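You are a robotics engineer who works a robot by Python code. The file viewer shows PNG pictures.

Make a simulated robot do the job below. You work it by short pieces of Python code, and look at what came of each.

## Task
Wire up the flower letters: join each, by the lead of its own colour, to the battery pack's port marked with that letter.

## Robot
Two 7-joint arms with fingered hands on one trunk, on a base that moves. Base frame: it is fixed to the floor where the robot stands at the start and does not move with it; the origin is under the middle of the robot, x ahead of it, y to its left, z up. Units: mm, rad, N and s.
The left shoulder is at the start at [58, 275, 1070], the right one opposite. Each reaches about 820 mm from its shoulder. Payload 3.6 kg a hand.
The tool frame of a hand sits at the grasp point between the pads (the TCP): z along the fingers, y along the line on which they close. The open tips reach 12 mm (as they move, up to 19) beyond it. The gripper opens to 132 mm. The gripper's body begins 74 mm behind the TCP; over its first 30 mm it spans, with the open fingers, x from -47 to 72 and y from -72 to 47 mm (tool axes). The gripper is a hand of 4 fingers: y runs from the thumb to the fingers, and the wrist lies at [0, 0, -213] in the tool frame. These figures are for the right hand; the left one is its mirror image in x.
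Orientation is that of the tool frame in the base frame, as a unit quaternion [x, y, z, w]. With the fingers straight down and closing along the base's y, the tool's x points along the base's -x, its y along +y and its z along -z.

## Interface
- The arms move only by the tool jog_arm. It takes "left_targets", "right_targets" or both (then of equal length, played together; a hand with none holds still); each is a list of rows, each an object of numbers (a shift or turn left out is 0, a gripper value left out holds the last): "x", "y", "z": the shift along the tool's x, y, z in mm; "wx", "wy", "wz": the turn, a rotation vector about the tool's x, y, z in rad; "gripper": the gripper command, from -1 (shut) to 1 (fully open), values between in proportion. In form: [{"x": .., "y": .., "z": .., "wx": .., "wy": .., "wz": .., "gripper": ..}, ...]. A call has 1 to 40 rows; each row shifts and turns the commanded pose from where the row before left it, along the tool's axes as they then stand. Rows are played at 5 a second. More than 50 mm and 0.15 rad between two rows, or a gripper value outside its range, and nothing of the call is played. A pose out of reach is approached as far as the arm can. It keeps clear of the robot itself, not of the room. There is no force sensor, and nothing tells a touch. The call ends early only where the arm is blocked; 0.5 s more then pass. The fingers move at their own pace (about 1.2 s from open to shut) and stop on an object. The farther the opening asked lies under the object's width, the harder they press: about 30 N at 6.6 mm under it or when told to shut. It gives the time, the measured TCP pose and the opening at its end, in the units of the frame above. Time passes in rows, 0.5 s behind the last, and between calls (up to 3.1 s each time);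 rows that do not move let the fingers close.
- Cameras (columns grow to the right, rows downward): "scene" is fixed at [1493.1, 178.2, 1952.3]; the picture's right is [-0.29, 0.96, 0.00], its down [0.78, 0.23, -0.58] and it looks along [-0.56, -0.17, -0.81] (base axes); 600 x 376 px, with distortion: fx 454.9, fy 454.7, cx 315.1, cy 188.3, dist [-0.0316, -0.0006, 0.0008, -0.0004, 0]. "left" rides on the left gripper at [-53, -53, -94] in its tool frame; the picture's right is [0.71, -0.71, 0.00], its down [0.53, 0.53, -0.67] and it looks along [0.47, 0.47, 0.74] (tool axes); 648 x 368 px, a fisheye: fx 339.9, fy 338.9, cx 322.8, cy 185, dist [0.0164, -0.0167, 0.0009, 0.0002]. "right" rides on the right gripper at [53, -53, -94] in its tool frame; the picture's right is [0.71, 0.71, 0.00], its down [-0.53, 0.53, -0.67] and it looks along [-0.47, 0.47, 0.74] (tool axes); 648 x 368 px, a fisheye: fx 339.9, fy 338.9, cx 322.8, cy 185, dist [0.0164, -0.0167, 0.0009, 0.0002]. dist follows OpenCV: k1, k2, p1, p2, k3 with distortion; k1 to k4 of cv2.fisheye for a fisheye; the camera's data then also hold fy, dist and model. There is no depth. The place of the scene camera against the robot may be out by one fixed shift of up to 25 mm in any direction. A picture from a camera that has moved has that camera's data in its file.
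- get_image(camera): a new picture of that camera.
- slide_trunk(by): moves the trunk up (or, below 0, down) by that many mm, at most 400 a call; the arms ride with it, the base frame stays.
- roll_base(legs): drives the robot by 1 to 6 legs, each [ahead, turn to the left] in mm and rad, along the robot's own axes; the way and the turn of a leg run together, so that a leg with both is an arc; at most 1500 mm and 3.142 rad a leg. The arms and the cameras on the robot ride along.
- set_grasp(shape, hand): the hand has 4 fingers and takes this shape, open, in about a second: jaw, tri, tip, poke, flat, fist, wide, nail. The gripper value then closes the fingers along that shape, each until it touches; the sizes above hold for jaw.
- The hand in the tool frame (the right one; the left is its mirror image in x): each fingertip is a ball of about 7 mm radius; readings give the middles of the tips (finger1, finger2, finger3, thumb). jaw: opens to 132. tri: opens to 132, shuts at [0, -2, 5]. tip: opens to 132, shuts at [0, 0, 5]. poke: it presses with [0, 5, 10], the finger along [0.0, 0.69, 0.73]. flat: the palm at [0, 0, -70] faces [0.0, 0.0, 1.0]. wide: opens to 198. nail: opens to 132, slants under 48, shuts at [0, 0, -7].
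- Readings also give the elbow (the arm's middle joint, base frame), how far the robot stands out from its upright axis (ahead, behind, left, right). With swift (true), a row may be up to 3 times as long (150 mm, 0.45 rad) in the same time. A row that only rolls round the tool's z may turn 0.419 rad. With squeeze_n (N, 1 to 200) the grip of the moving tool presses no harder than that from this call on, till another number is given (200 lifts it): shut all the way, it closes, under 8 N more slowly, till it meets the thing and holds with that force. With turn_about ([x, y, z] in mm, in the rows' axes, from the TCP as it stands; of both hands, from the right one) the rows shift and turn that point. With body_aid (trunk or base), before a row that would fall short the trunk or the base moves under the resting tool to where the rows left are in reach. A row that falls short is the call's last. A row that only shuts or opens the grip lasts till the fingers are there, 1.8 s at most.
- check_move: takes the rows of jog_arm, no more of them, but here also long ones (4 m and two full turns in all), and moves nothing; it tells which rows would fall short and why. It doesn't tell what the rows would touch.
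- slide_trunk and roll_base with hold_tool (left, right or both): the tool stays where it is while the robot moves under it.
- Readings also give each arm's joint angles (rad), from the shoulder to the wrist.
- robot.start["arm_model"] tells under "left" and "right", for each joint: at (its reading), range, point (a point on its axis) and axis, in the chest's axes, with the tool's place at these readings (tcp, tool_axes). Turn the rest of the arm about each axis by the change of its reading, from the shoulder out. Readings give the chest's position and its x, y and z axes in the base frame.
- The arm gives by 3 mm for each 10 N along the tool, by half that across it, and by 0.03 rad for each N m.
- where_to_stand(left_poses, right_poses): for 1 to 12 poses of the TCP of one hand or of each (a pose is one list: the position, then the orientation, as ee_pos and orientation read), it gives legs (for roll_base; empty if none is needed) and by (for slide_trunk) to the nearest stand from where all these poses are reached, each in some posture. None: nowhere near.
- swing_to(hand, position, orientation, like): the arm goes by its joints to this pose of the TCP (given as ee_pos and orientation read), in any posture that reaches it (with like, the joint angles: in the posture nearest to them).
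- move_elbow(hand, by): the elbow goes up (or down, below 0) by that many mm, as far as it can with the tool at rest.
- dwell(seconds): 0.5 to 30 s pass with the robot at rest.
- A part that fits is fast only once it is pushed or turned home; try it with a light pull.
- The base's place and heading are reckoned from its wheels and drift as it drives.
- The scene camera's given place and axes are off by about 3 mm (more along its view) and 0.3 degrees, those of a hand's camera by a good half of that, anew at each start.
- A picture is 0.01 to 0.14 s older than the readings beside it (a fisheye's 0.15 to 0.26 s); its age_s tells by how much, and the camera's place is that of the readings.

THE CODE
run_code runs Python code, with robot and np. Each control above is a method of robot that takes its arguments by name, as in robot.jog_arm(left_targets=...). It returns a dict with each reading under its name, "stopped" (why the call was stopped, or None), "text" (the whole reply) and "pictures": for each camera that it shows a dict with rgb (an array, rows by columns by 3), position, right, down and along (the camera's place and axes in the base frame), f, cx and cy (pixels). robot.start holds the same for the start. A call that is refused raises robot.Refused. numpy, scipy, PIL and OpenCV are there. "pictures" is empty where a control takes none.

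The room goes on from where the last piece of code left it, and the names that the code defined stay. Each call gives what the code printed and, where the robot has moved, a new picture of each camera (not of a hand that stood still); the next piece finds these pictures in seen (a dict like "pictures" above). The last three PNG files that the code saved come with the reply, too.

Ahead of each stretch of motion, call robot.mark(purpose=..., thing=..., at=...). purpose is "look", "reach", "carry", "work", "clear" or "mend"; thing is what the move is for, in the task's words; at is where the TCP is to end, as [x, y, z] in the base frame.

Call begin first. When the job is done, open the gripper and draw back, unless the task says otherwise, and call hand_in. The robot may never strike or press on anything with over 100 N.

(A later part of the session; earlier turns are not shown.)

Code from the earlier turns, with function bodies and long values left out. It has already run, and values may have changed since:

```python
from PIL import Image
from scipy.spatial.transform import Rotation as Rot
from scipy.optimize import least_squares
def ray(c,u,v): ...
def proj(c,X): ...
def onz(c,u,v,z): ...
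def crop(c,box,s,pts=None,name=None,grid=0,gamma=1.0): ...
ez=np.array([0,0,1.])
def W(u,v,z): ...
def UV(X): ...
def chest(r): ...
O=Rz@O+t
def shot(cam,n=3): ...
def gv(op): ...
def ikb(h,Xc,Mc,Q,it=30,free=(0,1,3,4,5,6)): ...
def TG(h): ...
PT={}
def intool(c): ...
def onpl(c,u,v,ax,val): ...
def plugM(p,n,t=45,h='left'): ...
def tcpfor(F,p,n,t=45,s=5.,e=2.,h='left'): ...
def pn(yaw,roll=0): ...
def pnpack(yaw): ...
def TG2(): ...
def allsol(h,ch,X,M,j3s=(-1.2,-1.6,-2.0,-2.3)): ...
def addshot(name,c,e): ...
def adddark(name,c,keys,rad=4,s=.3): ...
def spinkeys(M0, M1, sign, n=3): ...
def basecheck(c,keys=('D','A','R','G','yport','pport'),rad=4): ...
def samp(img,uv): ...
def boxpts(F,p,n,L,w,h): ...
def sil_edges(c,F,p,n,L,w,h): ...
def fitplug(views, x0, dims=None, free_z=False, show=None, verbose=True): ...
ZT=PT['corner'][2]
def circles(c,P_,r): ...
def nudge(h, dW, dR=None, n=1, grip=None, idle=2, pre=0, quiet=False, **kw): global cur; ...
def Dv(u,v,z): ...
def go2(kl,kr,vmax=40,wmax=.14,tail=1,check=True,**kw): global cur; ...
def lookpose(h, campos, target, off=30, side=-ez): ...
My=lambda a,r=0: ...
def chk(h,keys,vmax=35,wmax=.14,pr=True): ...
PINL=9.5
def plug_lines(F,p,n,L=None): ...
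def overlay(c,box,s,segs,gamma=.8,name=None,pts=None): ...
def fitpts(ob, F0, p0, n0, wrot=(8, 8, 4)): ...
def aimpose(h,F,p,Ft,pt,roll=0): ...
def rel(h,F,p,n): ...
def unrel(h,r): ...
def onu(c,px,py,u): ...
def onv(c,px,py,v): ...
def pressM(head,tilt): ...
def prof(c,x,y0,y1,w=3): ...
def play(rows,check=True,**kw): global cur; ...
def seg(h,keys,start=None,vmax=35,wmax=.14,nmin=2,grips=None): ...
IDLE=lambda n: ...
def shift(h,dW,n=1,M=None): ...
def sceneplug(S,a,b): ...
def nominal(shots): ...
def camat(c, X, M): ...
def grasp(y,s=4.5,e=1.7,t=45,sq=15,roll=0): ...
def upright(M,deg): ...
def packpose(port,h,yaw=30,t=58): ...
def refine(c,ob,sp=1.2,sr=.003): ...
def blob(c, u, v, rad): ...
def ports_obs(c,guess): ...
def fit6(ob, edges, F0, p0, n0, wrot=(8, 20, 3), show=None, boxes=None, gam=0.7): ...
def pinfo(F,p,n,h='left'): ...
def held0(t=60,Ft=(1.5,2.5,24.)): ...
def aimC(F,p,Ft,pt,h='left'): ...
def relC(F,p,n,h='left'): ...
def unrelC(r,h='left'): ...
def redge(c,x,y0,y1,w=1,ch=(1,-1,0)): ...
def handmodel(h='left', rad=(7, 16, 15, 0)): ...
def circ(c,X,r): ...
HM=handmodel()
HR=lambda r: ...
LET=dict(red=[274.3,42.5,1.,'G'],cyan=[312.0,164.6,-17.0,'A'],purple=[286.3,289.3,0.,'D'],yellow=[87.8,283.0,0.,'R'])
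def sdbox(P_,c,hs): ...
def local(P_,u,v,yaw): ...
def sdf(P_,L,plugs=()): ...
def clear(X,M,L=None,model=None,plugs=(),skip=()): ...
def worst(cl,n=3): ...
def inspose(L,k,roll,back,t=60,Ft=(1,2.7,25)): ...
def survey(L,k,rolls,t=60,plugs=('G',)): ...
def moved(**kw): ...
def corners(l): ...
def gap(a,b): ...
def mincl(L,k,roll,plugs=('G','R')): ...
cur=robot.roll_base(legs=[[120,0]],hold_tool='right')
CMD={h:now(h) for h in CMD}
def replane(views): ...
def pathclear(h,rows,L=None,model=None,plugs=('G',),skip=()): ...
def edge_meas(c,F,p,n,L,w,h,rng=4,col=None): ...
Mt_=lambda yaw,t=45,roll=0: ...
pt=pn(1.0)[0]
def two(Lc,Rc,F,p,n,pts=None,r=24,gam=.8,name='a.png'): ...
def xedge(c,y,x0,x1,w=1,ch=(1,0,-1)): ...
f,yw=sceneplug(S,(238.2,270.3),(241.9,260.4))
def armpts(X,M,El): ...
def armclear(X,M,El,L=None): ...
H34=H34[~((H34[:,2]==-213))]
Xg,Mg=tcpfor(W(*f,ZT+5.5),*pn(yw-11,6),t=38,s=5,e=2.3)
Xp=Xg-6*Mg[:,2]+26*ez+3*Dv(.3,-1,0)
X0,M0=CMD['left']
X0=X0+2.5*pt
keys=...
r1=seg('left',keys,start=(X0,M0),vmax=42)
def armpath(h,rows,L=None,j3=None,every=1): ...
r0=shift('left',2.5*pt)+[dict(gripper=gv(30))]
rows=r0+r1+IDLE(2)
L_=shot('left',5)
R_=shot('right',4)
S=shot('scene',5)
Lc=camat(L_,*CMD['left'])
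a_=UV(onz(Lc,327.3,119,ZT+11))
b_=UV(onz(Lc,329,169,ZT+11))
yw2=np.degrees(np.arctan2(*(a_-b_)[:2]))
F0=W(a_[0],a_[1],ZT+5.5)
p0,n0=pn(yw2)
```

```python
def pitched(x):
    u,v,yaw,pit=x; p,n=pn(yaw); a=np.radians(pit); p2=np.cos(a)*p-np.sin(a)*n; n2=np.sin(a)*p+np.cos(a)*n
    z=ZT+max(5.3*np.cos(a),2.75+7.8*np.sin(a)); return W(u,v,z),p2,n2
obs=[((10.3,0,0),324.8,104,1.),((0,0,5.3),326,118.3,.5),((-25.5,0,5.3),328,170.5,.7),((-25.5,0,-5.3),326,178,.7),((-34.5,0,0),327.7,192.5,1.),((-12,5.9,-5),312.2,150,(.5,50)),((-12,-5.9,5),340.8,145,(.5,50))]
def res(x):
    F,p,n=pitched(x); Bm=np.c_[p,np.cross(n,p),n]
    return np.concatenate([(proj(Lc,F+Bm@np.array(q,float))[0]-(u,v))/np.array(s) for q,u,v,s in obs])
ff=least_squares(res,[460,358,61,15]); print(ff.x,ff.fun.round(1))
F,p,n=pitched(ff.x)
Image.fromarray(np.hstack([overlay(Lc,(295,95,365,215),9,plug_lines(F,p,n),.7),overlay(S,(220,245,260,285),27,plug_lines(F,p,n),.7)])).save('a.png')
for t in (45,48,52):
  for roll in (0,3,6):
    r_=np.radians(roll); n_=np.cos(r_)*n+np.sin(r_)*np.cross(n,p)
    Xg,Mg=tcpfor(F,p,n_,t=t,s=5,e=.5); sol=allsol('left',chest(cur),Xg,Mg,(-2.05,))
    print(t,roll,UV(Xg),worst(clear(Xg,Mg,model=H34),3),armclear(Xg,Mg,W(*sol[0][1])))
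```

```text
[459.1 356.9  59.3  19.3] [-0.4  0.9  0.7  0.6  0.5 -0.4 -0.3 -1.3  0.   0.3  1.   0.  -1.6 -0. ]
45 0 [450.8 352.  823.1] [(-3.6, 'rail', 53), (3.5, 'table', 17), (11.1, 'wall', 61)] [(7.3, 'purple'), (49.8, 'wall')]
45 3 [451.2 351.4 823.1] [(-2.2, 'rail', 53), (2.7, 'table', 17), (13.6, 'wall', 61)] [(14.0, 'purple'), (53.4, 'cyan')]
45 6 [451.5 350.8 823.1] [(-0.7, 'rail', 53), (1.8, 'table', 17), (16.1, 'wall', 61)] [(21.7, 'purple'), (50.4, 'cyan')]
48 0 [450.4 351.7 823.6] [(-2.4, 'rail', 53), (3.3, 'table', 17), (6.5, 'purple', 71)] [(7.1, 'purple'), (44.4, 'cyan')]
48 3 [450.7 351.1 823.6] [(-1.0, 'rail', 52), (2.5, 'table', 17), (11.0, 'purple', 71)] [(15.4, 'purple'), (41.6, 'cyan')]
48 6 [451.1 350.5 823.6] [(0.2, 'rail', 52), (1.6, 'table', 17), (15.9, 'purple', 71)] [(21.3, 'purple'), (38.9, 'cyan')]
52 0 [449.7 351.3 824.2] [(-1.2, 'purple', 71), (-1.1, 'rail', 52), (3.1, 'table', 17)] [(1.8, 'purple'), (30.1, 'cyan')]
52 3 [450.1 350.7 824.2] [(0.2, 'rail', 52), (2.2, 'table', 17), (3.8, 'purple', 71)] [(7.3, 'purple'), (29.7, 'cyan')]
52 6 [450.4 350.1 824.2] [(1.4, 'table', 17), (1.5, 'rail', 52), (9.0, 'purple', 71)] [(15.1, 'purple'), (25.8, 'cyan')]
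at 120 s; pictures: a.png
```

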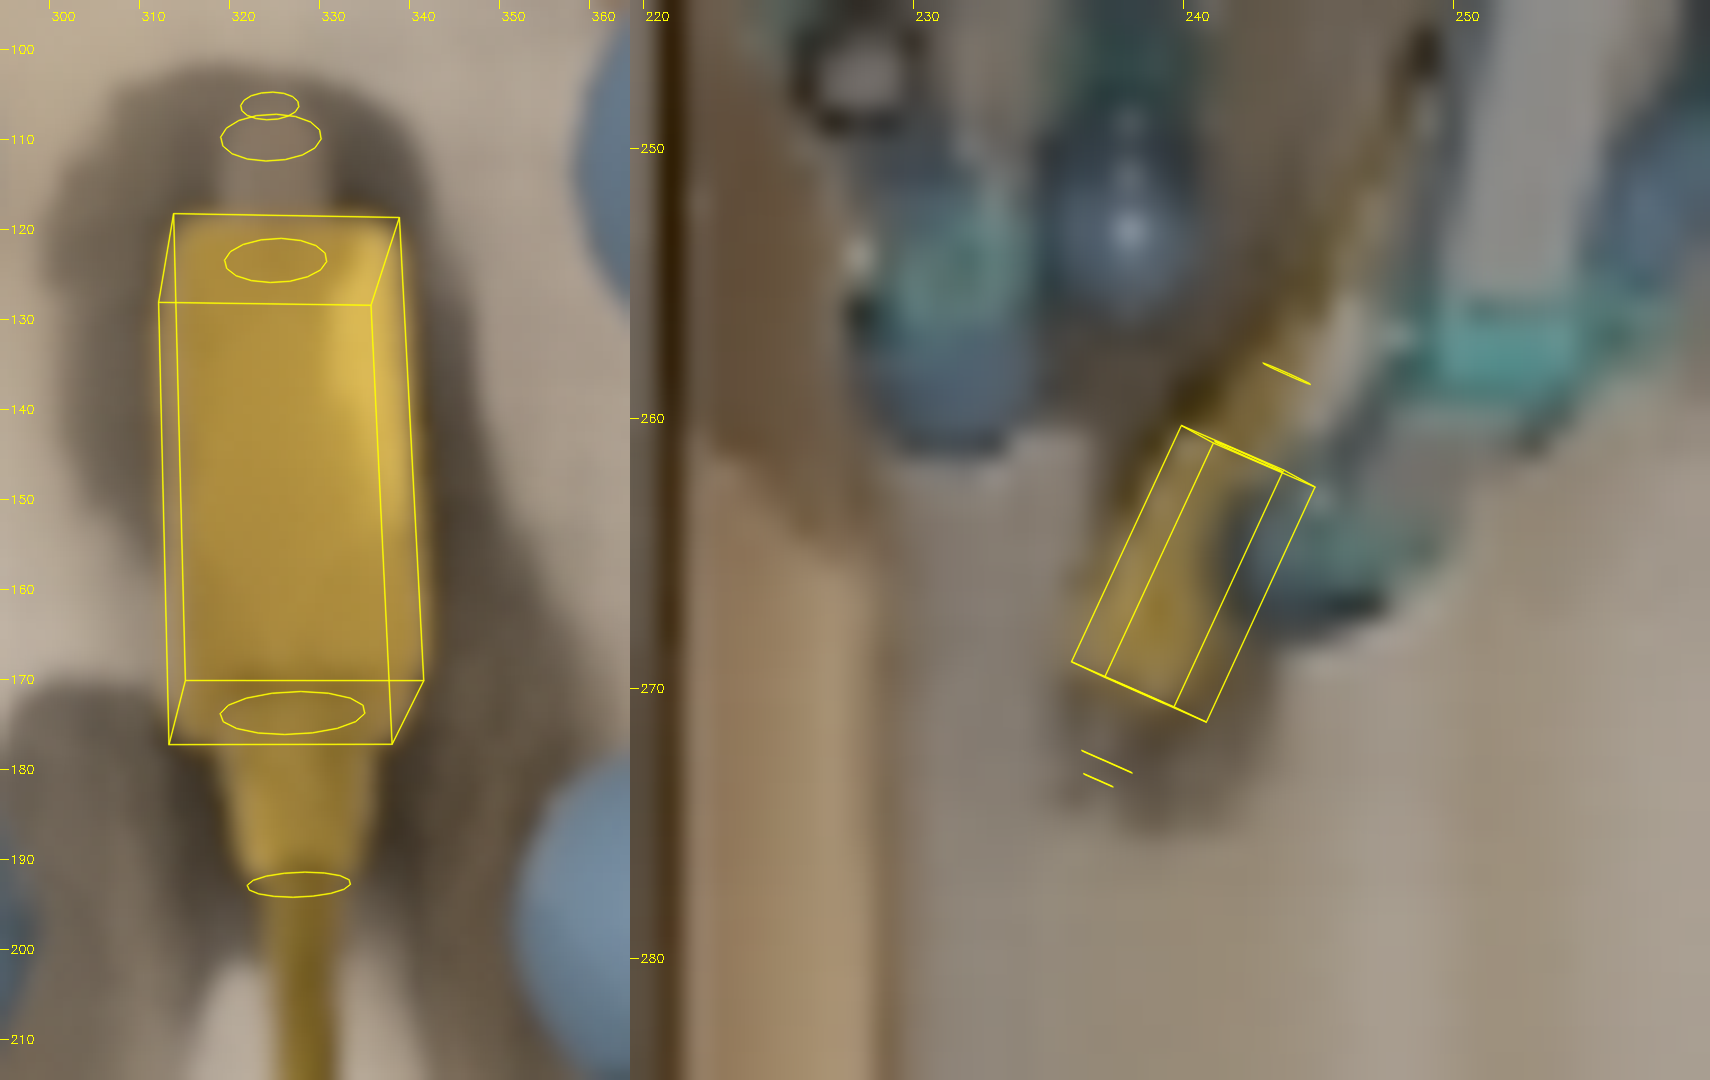

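```python
F,p,n=pitched(ff.x-[0,0,3,0]); Fq,pq,_=pitched(ff.x); F=Fq-20.5*pq+20.5*p
r_=np.radians(5); n_=np.cos(r_)*n+np.sin(r_)*np.cross(n,p)
Xg,Mg=tcpfor(F,p,n_,t=51,s=5,e=1.5); Xg=Xg-.4*np.cross(n,p)
H30=handmodel('left',(22,22,22,22)); H30=H30[H30[:,2]!=-213]
rows=seg('left',[(Xg+11*ez,Mg),(Xg,Mg)],vmax=7,wmax=.05,grips={1:gv(30)})+IDLE(1)+[dict(gripper=-1.)]+IDLE(1)
pathclear('left',rows,model=H30); armpath('left',rows)
robot.mark(purpose='reach',thing='second plug of the yellow lead',at=list(map(float,Xg)))
play(dict(left=rows),squeeze_n=15)
L_=shot('left',3); crop(L_,(270,80,390,230),6,name='a.png',grid=10,gamma=.8)
```

```text
left 9 [(1.3, 'rail', 'row', 5, 'sph', 52), (3.5, 'table', 'row', 5, 'sph', 17), (8.8, 'purple', 'row', 0, 'sph', 71), (18.8, 'wall', 'row', 3, 'sph', 61)]
arm [(16.9, 'cyan', 0), (18.3, 'purple', 5)] q min [ 1.6  0.7 -2.   1.2  1.2 -1.1 -1.8] max [ 1.6  0.7 -2.   1.3  1.4 -1.  -1.7]
t 123.6 left UV [451.4 351.  825.1] meas-cmd [ 1.  -0.3  0.1] mrad [-0.7  1.   0.2] gap 7.2 q [1.581, 0.695, -1.998, 1.23, 1.304, -1.058, -1.822] elb [ 501.   78. 1165.]
at 124 s; pictures: scene, left, a.png
```

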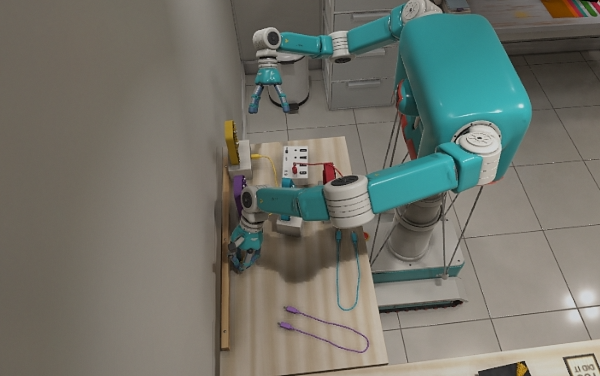

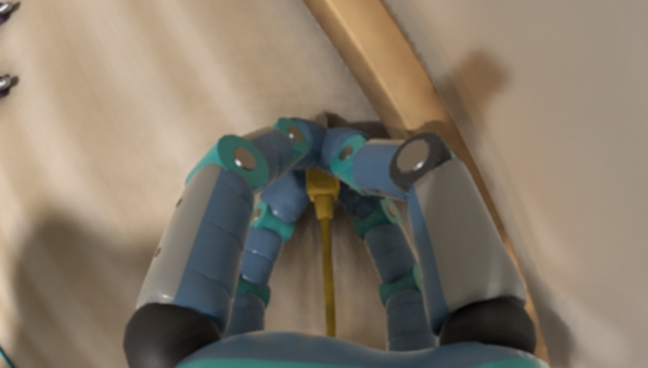

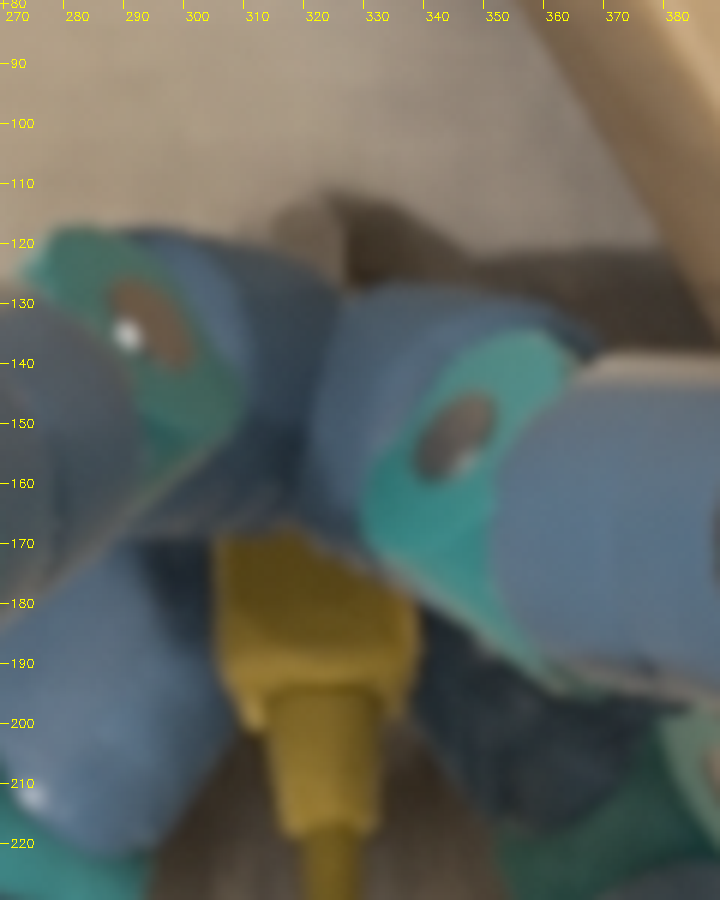

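```python
X0,M0=CMD['left']; Xe,Me=packpose(PT['R'],24)
sk_=spinkeys(M0,Me,+1)
keys=[(X0+Dv(-2,-8,40),M0),(W(425,312,945),upright(sk_(.05),6)),(W(345,288,1025),upright(sk_(.15),14)),(W(235,275,1035),upright(sk_(.42),18)),(W(170,240,1000),upright(sk_(.75),12)),(Xe+Dv(4,6,50),sk_(1.)),(Xe,Me)]
rows=seg('left',keys,vmax=38,wmax=.14)
HMs=HM[HM[:,2]!=-213]
pathclear('left',rows,model=HMs); armpath('left',rows); print(play(dict(left=rows),check='only'))
X,M=CMD['left']
for i,r in enumerate(rows):
    X=X+M@np.array([r.get(k,0) for k in 'xyz']); M=M@Rot.from_rotvec([r.get(k,0) for k in ('wx','wy','wz')]).as_matrix()
    if i%2==0: print(i,UV(X).round())
```

```text
left 32 [(13.9, 'purple', 'row', 0, 'sph', 71), (15.2, 'plugG', 'row', 31, 'sph', 34), (20.4, 'rail', 'row', 0, 'sph', 35), (22.9, 'table', 'row', 0, 'sph', 17)]
arm [(28.7, 'purple', 0), (43.4, 'cyan', 1)] q min [ 1.6  0.1 -2.   1.3  1.3 -1.2 -4.7] max [ 2.2  0.9 -2.   1.7  2.1 -1.1 -1.8]
NOT MOVED: left hand would fall short: row 13, 14, 15, 16, 17, 18, 19, 20, 21, 22, 23, 24, 25, 26, 27, 28, 29, 30, 31, 32 (row 13: joint 7 at its end (1 is at the shoulder); short by 14.0 mm and 0.14 rad; another posture of the arm reaches the last pose; with body_aid the robot looks for a place from which the rows are in reach)
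False
0 [450. 348. 842.]
2 [441. 327. 906.]
4 [408. 306. 970.]
6 [ 355.  291. 1021.]
8 [ 315.  283. 1029.]
10 [ 280.  281. 1033.]
12 [ 252.  279. 1035.]
14 [ 230.  273. 1035.]
16 [ 212.  265. 1031.]
18 [ 198.  258. 1022.]
20 [ 184.  249. 1012.]
22 [ 171.  240. 1000.]
24 [157. 223. 989.]
26 [147. 197. 975.]
28 [138. 174. 954.]
30 [132. 164. 906.]
at 124 s; pictures: scene
```

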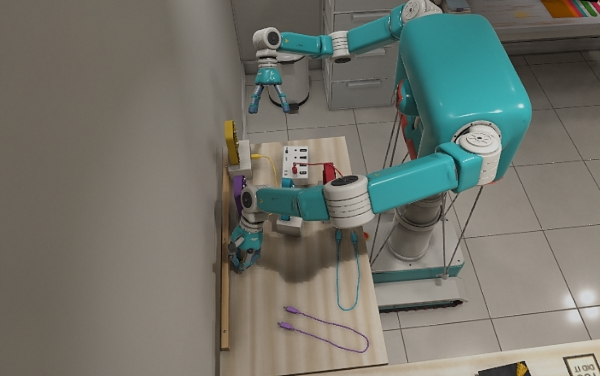

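```python
sk_=spinkeys(M0,Me,-1)
keys=[(X0+Dv(-2,-8,40),M0),(W(425,312,945),upright(sk_(.02),6)),(W(345,285,1020),upright(sk_(.06),12)),(W(235,268,1025),upright(sk_(.2),16)),(W(165,235,1000),upright(sk_(.6),12)),(Xe+Dv(2,10,55),sk_(.97)),(Xe,Me)]
rows=seg('left',keys,vmax=38,wmax=.14)
pathclear('left',rows,model=HMs); armpath('left',rows); ok=play(dict(left=rows),check='only')
X,M=CMD['left']
for i,r in enumerate(rows):
    X=X+M@np.array([r.get(k,0) for k in 'xyz']); M=M@Rot.from_rotvec([r.get(k,0) for k in ('wx','wy','wz')]).as_matrix()
    if i%2==0: print(i,UV(X).round(),end='; ')
if ok:
    robot.mark(purpose='carry',thing='second yellow plug to port R of the battery pack',at=list(map(float,Xe)))
    play(dict(left=rows[:18]),check=False)
    L_=shot('left',2); R_=shot('right',2); S=shot('scene',4)
    Image.fromarray(np.hstack([crop(R_,(200,40,460,330),3,gamma=.8),crop(S,(200,70,380,288),4,gamma=.8)[:870]])).save('a.png')
```

```text
left 28 [(13.8, 'purple', 'row', 0, 'sph', 71), (15.2, 'plugG', 'row', 27, 'sph', 34), (20.3, 'rail', 'row', 0, 'sph', 35), (22.7, 'table', 'row', 0, 'sph', 17)]
arm [(28.5, 'purple', 0), (43.3, 'cyan', 1)] q min [ 1.6  0.1 -2.   1.3  1.3 -1.3 -1.8] max [ 2.2  0.9 -2.   1.7  2.  -1.1  1.6]
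ok 28
0 [450. 348. 842.]; 2 [441. 328. 905.]; 4 [410. 306. 968.]; 6 [ 357.  289. 1017.]; 8 [ 285.  275. 1024.]; 10 [ 227.  265. 1025.]; 12 [ 204.  255. 1021.]; 14 [ 187.  247. 1014.]; 16 [ 173.  240. 1006.]; 18 [160. 231. 997.]; 20 [148. 215. 988.]; 22 [140. 196. 975.]; 24 [134. 177. 955.]; 26 [132. 165. 906.]; t 127.7 left UV [ 166.8  236.4 1000.6] meas-cmd [ 0.3  0.6 -0.4] mrad [-7.1  3.1  6.5] gap 6.9 q [2.079, 0.419, -1.834, 1.419, 1.841, -1.297, -0.021] elb [ 368.   54. 1299.]
at 128 s; pictures: scene, left, a.png
```

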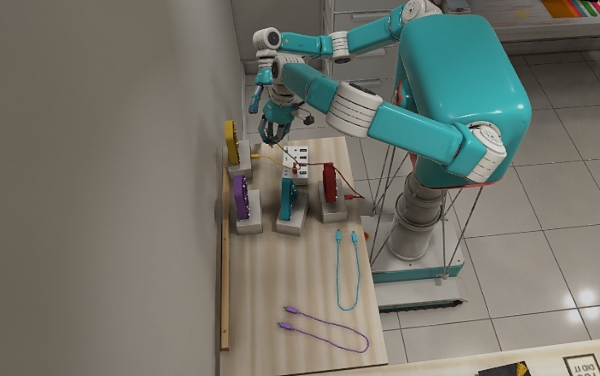

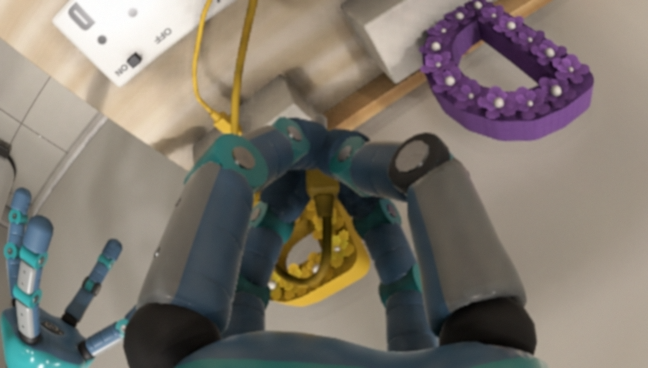

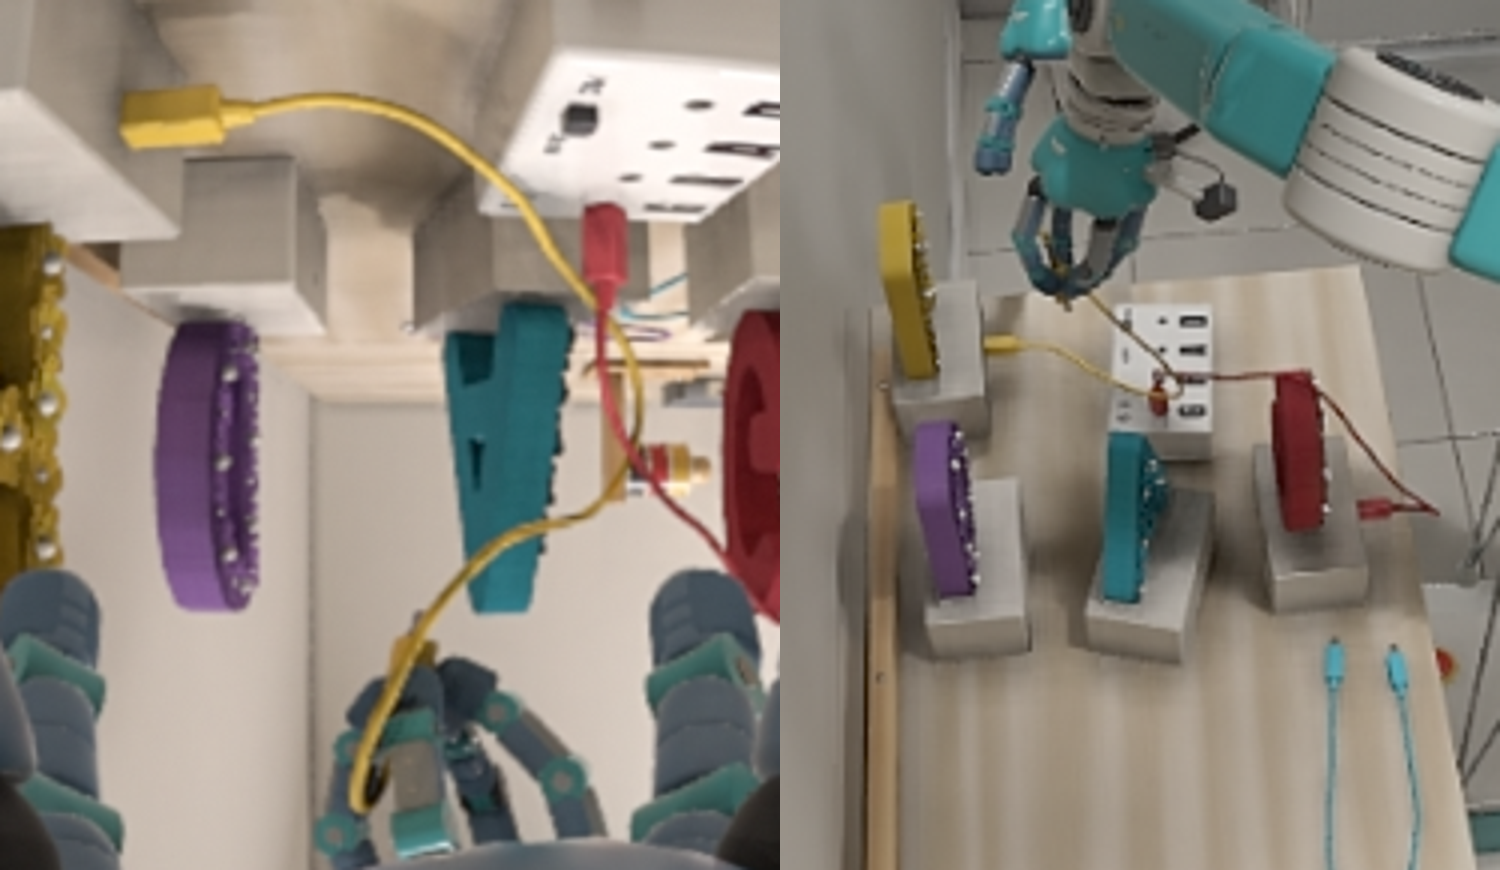

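```python
L_=shot('left',3); R_=shot('right',4); S=shot('scene',8)
Lc=camat(L_,*CMD['left']); Rc=camat(R_,*CMD['right'])
Image.fromarray(np.hstack([crop(S,(240,110,340,190),9,gamma=.8,grid=10),crop(R_,(290,220,390,330),720/110,gamma=.7,grid=10)[:720]])).save('a.png')
def leadpts(c,mask_fn):
    m=mask_fn(c['rgb'].astype(float)); ys,xs=np.nonzero(m); return np.c_[xs,ys]
yel=lambda a:(a[...,0]-a[...,2]>55)&(a[...,1]-a[...,2]>35)&(a[...,2]<.55*a[...,0])
Ps=leadpts(S,lambda a:(a[...,0]-a[...,2]>35)&(a[...,1]-a[...,2]>25)&(a[...,2]<.68*a[...,0])); Ps=Ps[(Ps[:,0]>250)&(Ps[:,0]<302)&(Ps[:,1]>120)&(Ps[:,1]<175)]
for px in [(310,72),(350,86),(375,112),(392,135),(408,157),(413,178),(404,204),(380,215),(355,228),(335,255),(322,285),(319,305)]:
    d=ray(Rc,*px); d=d[1] if isinstance(d,tuple) else d
    ts=np.arange(180,420,2.); P_=Rc['position']+ts[:,None]*d/np.linalg.norm(d); uv=proj(S,P_); dd=np.linalg.norm(uv[:,None]-Ps[None],axis=2).min(1)
    idx=[i for i in range(1,len(ts)-1) if dd[i]<.8 and dd[i]<=dd[max(i-4,0):i+5].min()]
    print(px,[UV(P_[i]).round().tolist() for i in idx])
```

```text
(310, 72) [[90.0, 259.0, 834.0]]
(350, 86) [[119.0, 228.0, 835.0]]
(375, 112) []
(392, 135) [[172.0, 188.0, 866.0]]
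(408, 157) []
(413, 178) []
(404, 204) []
(380, 215) []
(355, 228) [[149.0, 225.0, 953.0], [219.0, 222.0, 958.0]]
(335, 255) [[226.0, 244.0, 989.0]]
(322, 285) [[255.0, 260.0, 1030.0]]
(319, 305) []
at 128 s; pictures: a.png
```

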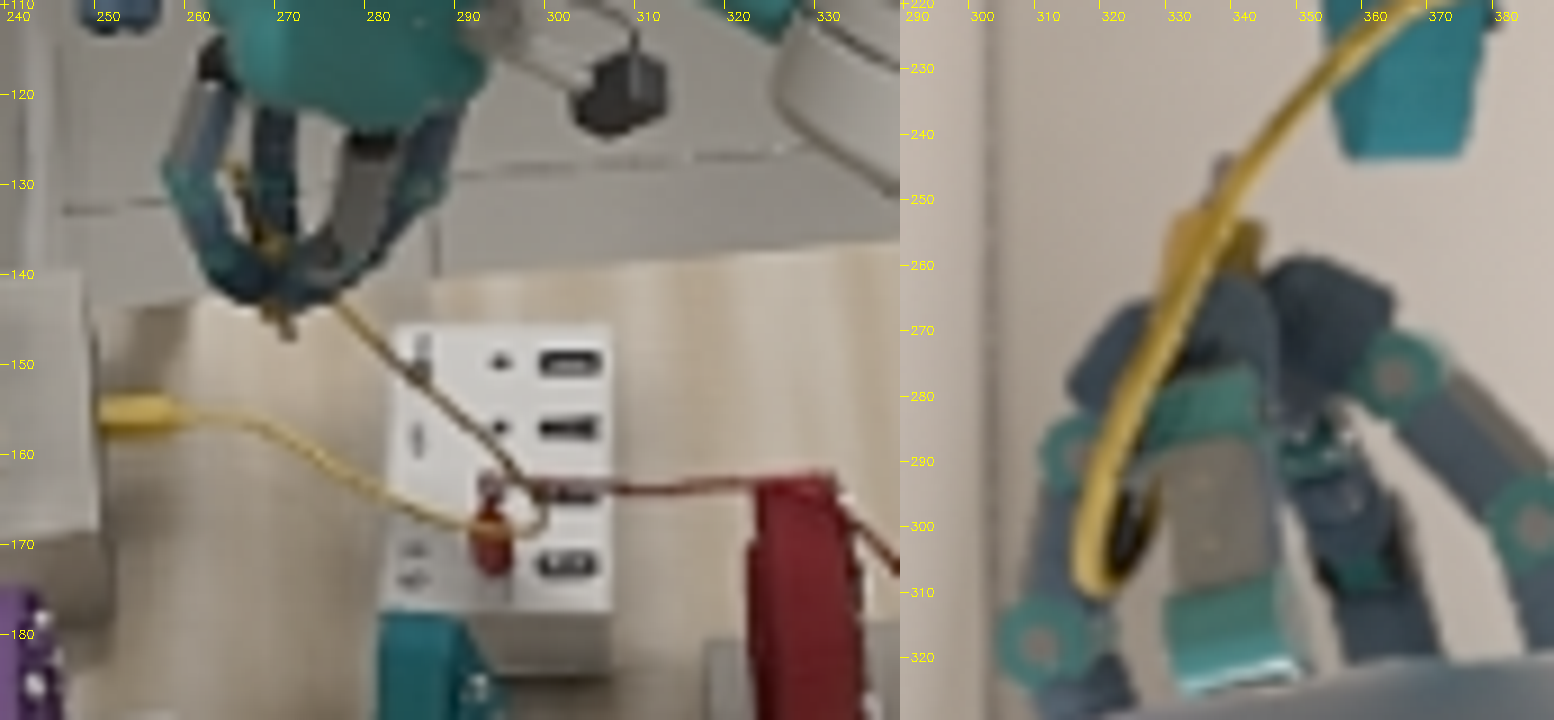

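```python
play(dict(left=rows[18:26]),check=False)
L_=shot('left',2); R_=shot('right',2); S=shot('scene',4)
Image.fromarray(np.hstack([crop(R_,(240,40,500,330),3,gamma=.8),crop(S,(200,70,380,288),4,gamma=.8)[:870]])).save('a.png')
```

```text
t 129.9 left UV [131.7 167.1 930.6] meas-cmd [-0.6 -1.7 -1. ] mrad [1.6 0.3 2.2] gap 6.9 q [2.145, 0.199, -1.948, 1.665, 1.614, -1.196, 1.524] elb [ 302.   39. 1290.]
at 130 s; pictures: scene, left, a.png
```

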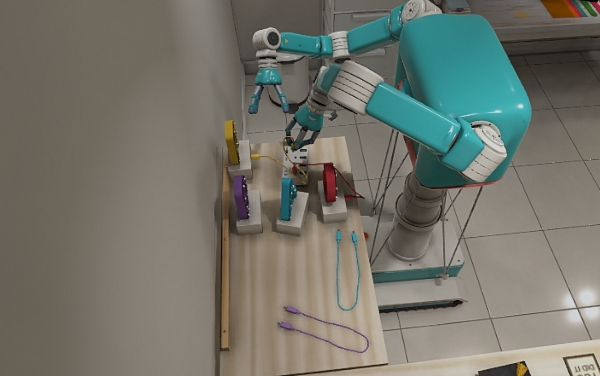

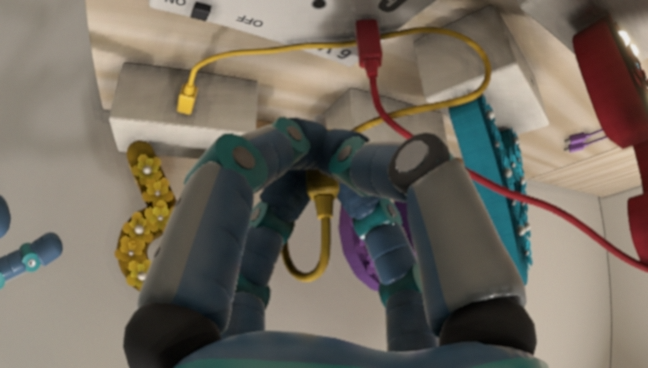

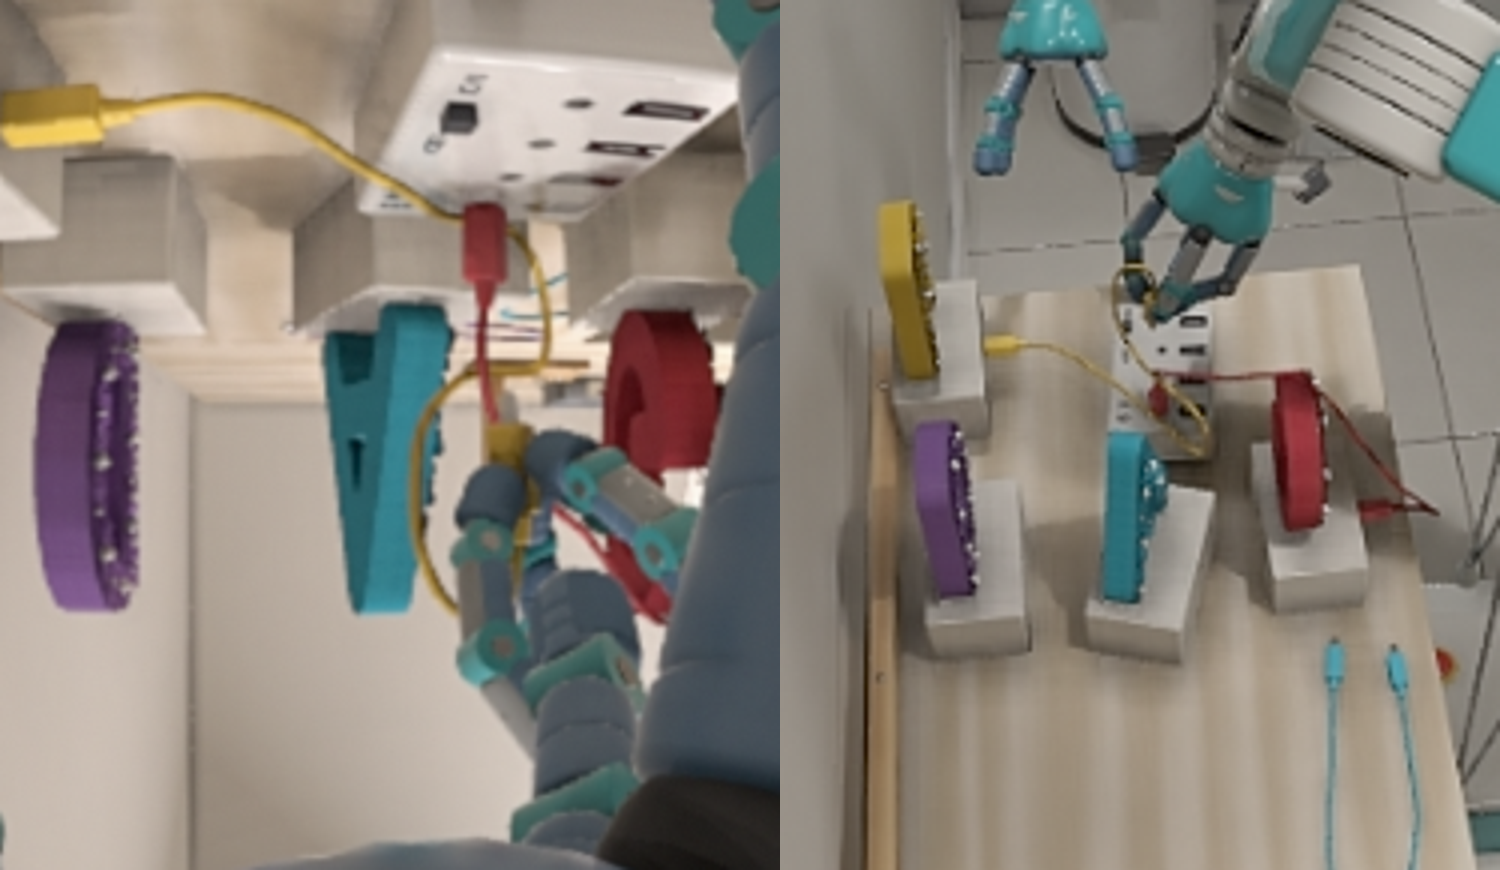

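```python
L_=shot('left',5); R_=shot('right',6); S=shot('scene',8)
Lc=camat(L_,*CMD['left']); Rc=camat(R_,*CMD['right'])
Rc=refine(Rc,ports_obs(Rc,{'A':(420,87,5),'D':(432,73.5,5),'R':(410,98,4)}))
Image.fromarray(np.hstack([crop(L_,(285,105,365,235),7,gamma=.7,grid=10),crop(R_,(385,160,445,235),910/75,gamma=.7,grid=5)[:910],crop(S,(275,130,310,165),26,gamma=.7,grid=5)[:910,:600]])).save('a.png')
for k in ('finger1','finger2','finger3','thumb'): pass
print(cur['text'])
```

```text
refine [-0.4  0.5  0.2] [-0.7 -1.2  0.1] res px [ 0.1 -0.   0.   0.  -0.1 -0. ]
time: 129.9
left_ee_pos: [658.3, -126.4, 930.6]
left_orientation: [0.961, 0.033, 0.211, 0.176]
left_finger_gap: 6.9
left_shape: jaw
left_fingertips: [[-6.2, -0.4, 5.0], [0.0, 15.4, 3.4], [12.1, -0.8, 4.2], [0.9, -2.8, 2.2]]
left_joint angles: [2.145, 0.199, -1.948, 1.665, 1.614, -1.196, 1.524]
left_elbow: [769.7, 55.3, 1290.3]
right_ee_pos: [534.5, -254.8, 920.5]
right_orientation: [0.216, 0.899, 0.199, 0.326]
right_finger_gap: 131.8
right_shape: jaw
right_fingertips: [[73.6, -0.4, 5.2], [0.4, 72.5, 5.0], [-71.2, 0.0, 4.8], [-0.2, -72.4, 5.6]]
right_joint angles: [0.733, 0.522, -0.22, 1.532, -1.759, 1.618, 1.463]
right_elbow: [217.9, -102.5, 954.9]
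left joints allow a turn about the tool's z of: [4.538, -0.349]
trunk travel left (down, up): [-413.0, 262.0]
robot x, y, heading: [500.9, 283.2, -1.202]
stands out: [580.0, 254.0, 350.0, 476.0]
chest position: [502.5, 276.6, 1136.4]
chest axes: [[0.356, -0.9339, -0.0335], [0.9344, 0.3562, 0.0001], [0.0118, -0.0313, 0.9994]]
at 130 s; pictures: a.png
```

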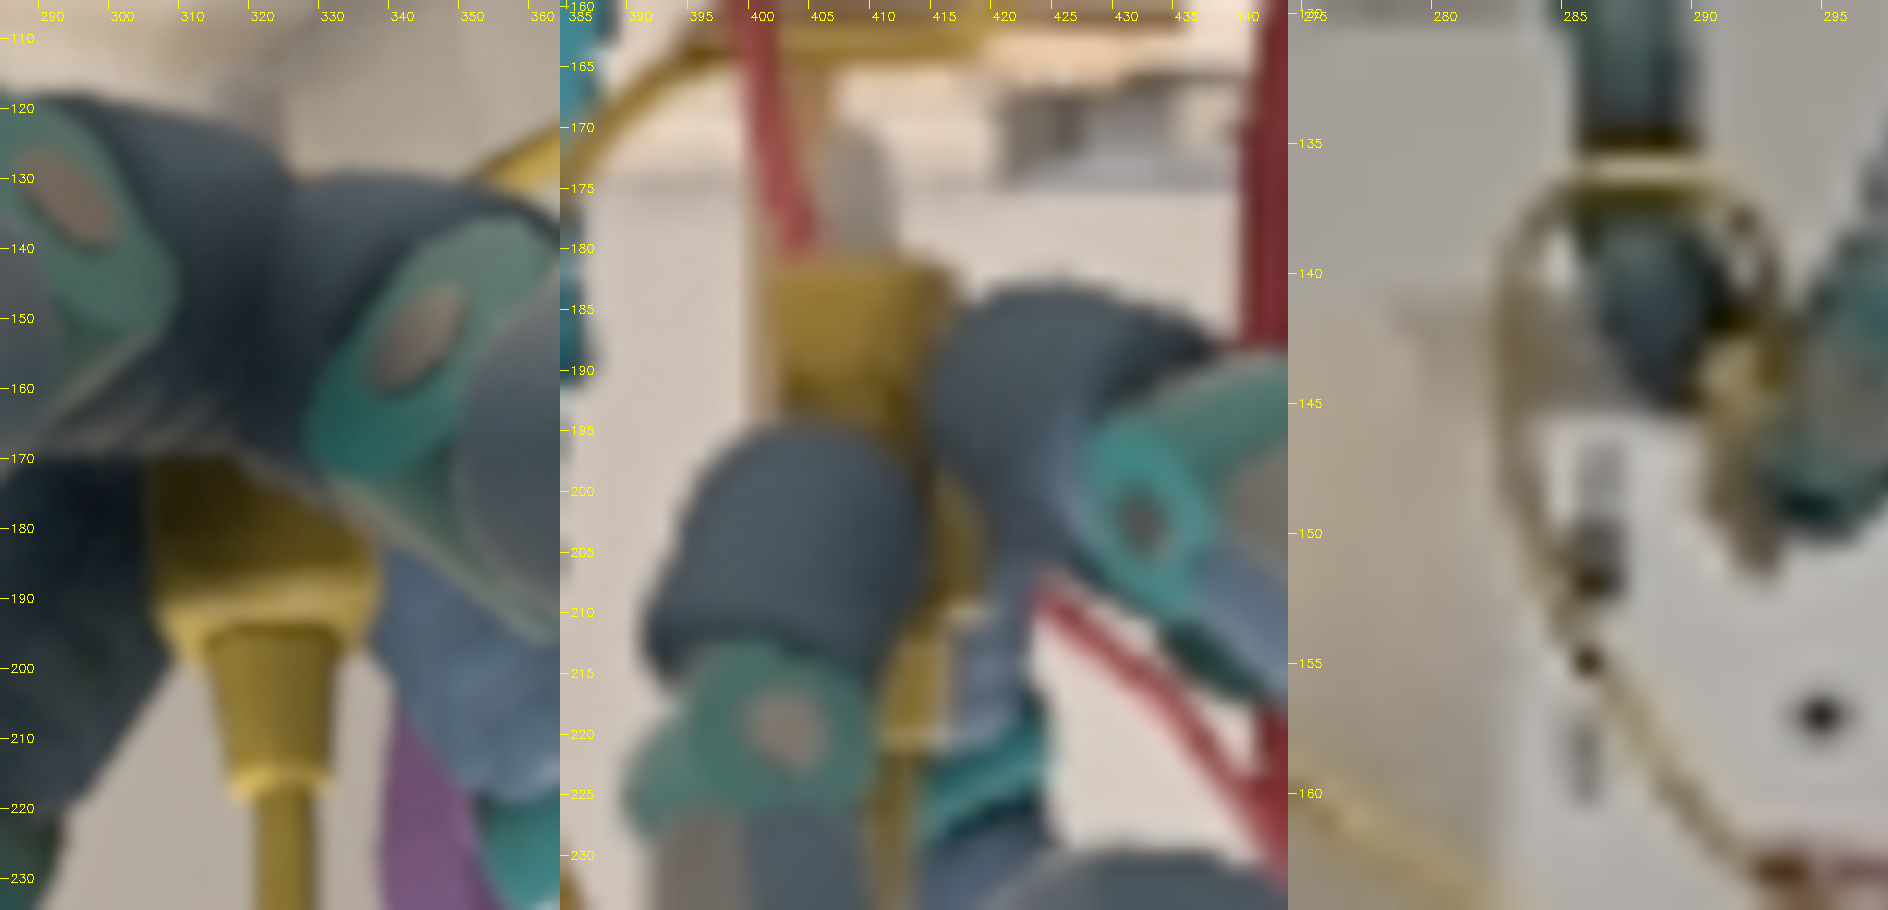

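```python
ob=[(Lc,(PINL,0,0),319.7,116.5,1.),(Lc,(-25.5,0,5.3),322.5,188.3,.8),(Lc,(-34.5,0,0),324.3,217,.7),(Lc,(-25.5,0,0),323.2,196,(.5,3)),(Rc,(PINL+.7,0,0),408.7,169.8,.6),(Rc,(0,0,0),409.2,181.5,.6),(Rc,(-34.5,0,0),413.7,221,.7)]
ob=[(c,q,u,v,np.array(s)) for c,q,u,v,s in ob]
ed=[(Lc,305.3,175,.7),(Lc,338.7,186,.7),(Rc,401.3,184,.7),(Rc,419.3,206,.7)]
F,p,n=fit6(ob,ed,*held0(52,(1.5,0,22)),show=[Lc,Rc]); pinfo(F,p,n)
X,M=CMD['left']
for tp in cur['left_fingertips']: print(round(float((F-(X+M@np.array(tp)))@p-7.4),1),end=' ')
```

```text
res [-0.1 -2.5  0.   0.1 -0.3  0.1 -0.3 -0.8 -1.6  0.3 -0.1  0.7 -0.2  2.3 -0.9 -0.   0.3 -0.8 -0.6  0.6  0.3] sd [0.3 0.2 0.2 1.8 0.8 0.6]
F [136.1 179.8 914.2] tip [136.4 180.7 904.8] dir [  3.3   9.8 -99.5] | in hand t 63.9 yaw 2.5 F tool [-1.2  2.1 20.8]
4.3 12.3 11.2 8.6
at 130 s; pictures: a.png
```

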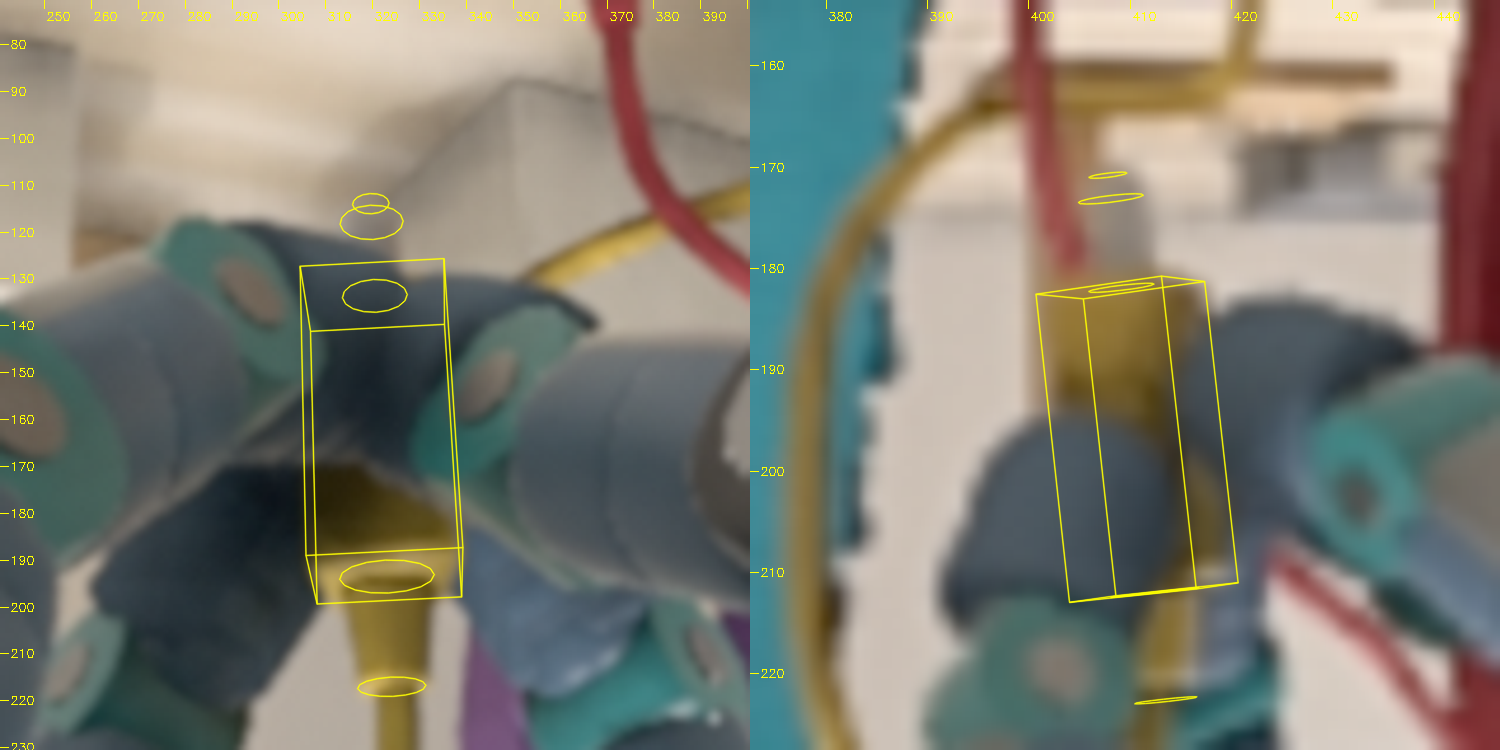

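```python
RELy=relC(F,p,n); port=W(*PT['R']); pt=-ez
Xa,Ma=aimC(F,p,port-(PINL+1+4)*pt,pt); Xb,Mb=aimC(F,p,port,pt)
print(worst(clear(Xa,Ma,model=HMs,plugs=('G',))),worst(clear(Xb,Mb,model=HMs,plugs=('G',))))
rows=seg('left',[(Xa+18*ez,Ma),(Xa,Ma)],vmax=16,wmax=.06)+IDLE(2)
pathclear('left',rows,model=HMs)
robot.mark(purpose='carry',thing='second yellow plug to port R of the battery pack',at=list(map(float,Xa)))
play(dict(left=rows))
L_=shot('left',4); R_=shot('right',5)
Lc=camat(L_,*CMD['left']); Rc=camat(R_,*CMD['right'])
Rc=refine(Rc,ports_obs(Rc,{'A':(420,87,5),'D':(432,73.5,5)}))
F,p,n=unrelC(RELy); two(Lc,Rc,F,p,n,np.array([W(*PT[k]) for k in 'RAD']),r=28)
```

```text
[(2.2, 'plugG', 39), (16.8, 'pack', 0), (42.1, 'switch', 5)] [(0.1, 'plugG', 37), (2.3, 'pack', 0), (35.5, 'switch', 22)]
left 7 [(2.2, 'plugG', 'row', 4, 'sph', 39), (16.8, 'pack', 'row', 4, 'sph', 0), (42.1, 'switch', 'row', 4, 'sph', 5), (56.9, 'table', 'row', 4, 'sph', 0)]
t 131.8 left UV [135.8 166.8 872.2] meas-cmd [ 0.7 -0.3 -1.2] mrad [-2.8  1.6  2. ] gap 6.9 q [2.009, 0.173, -1.977, 1.607, 1.576, -1.129, 1.503] elb [ 305.   58. 1249.]
refine [-0.3  0.4  0.3] [-0.6 -0.5  0. ] res px [ 0.  -0.  -0.   0.1]
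at 132 s; pictures: scene, left, a.png
```

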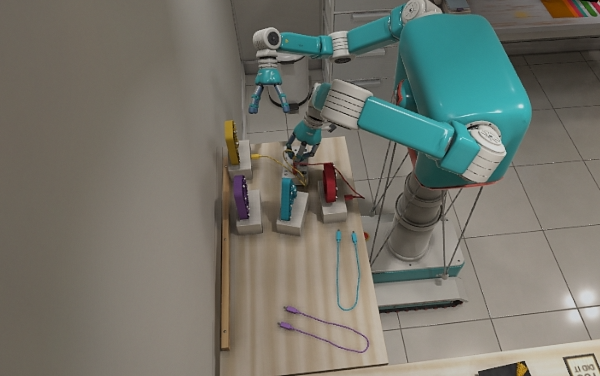

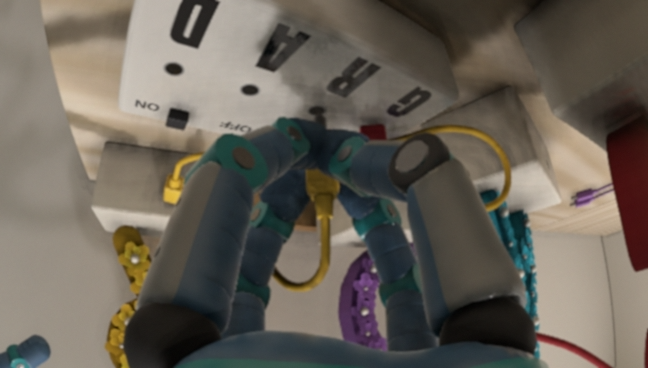

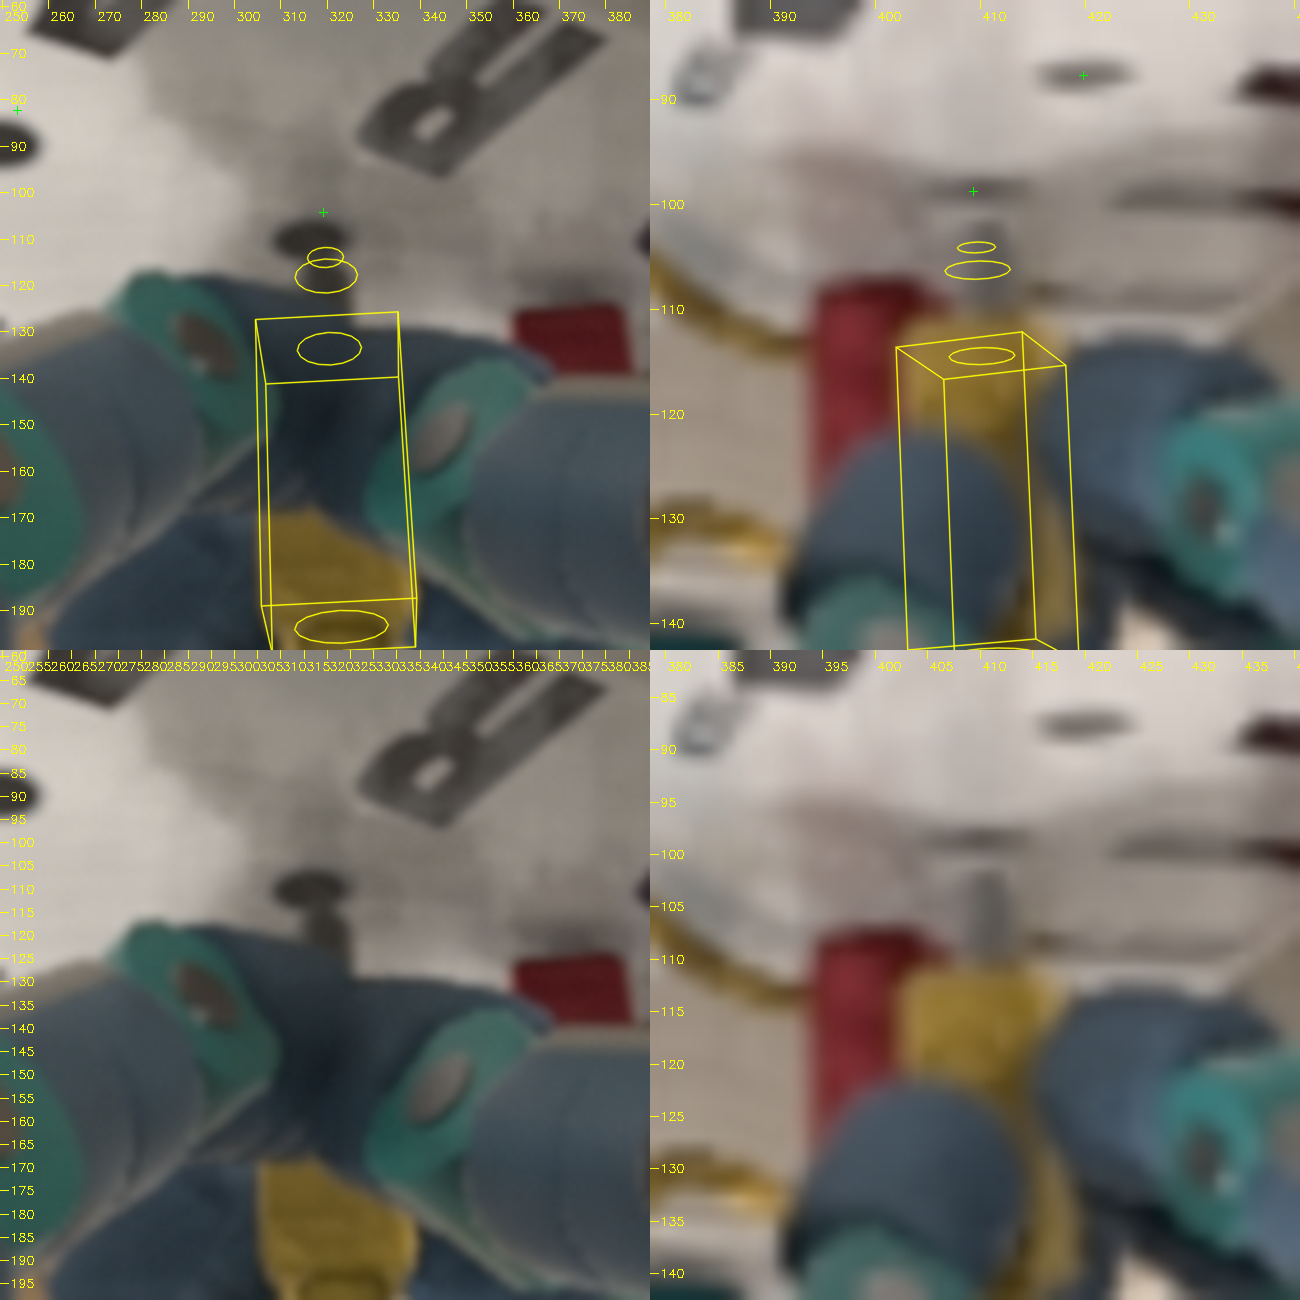

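```python
Lr=refine(Lc,ports_obs(Lc,{'D':(174,69,12),'A':(250,90,12)})+[(W(*PT['R']),np.array([316.3,110.3]))],sp=2,sr=.004)
print(UV(O+Lr['position']-Lc['position']))
ob=[(Lr,(PINL,0,0),319.5,114.5,(.6,2)),(Lr,(-25.5,0,5.3),322.5,188.3,.8),(Lr,(-34.5,0,0),324.3,217,.7),(Rc,(PINL+.7,0,0),410.2,101.4,.5),(Rc,(0,0,0),410.5,112.7,(.5,1))]
ob=[(c,q,u,v,np.array(s)) for c,q,u,v,s in ob]
ed=[(Lr,305.3,175,.7),(Lr,338.9,186,.7),(Rc,402.3,114,.7),(Rc,419.3,137,.7)]
F,p,n=fit6(ob,ed,*unrelC(RELy),wrot=(3,2,3),show=[Lr,Rc]); pinfo(F,p,n); print(PT['R'])
```

```text
refine [ 1.2 -3.   0.6] [-1.1 -1.2  5. ] res px [ 0.1 -0.2 -0.  -0.  -0.1  0.2]
[ 0.9 -1.1 -3. ]
res [ 0.1  0.2 -0.1  0.4 -0.1  0.5 -0.7 -1.2  0.2 -0.9 -0.8  0.4 -0.7 -0.7 -0.2  0.3 -0. ] sd [0.3 0.2 0.2 2.  0.9 0.4]
F [139.3 175.6 852.2] tip [139.4 175.7 842.7] dir [   0.8    0.9 -100. ] | in hand t 64.6 yaw 2.4 F tool [-1.3  0.3 23.2]
[138.2 176.3 840.5]
at 132 s; pictures: a.png
```

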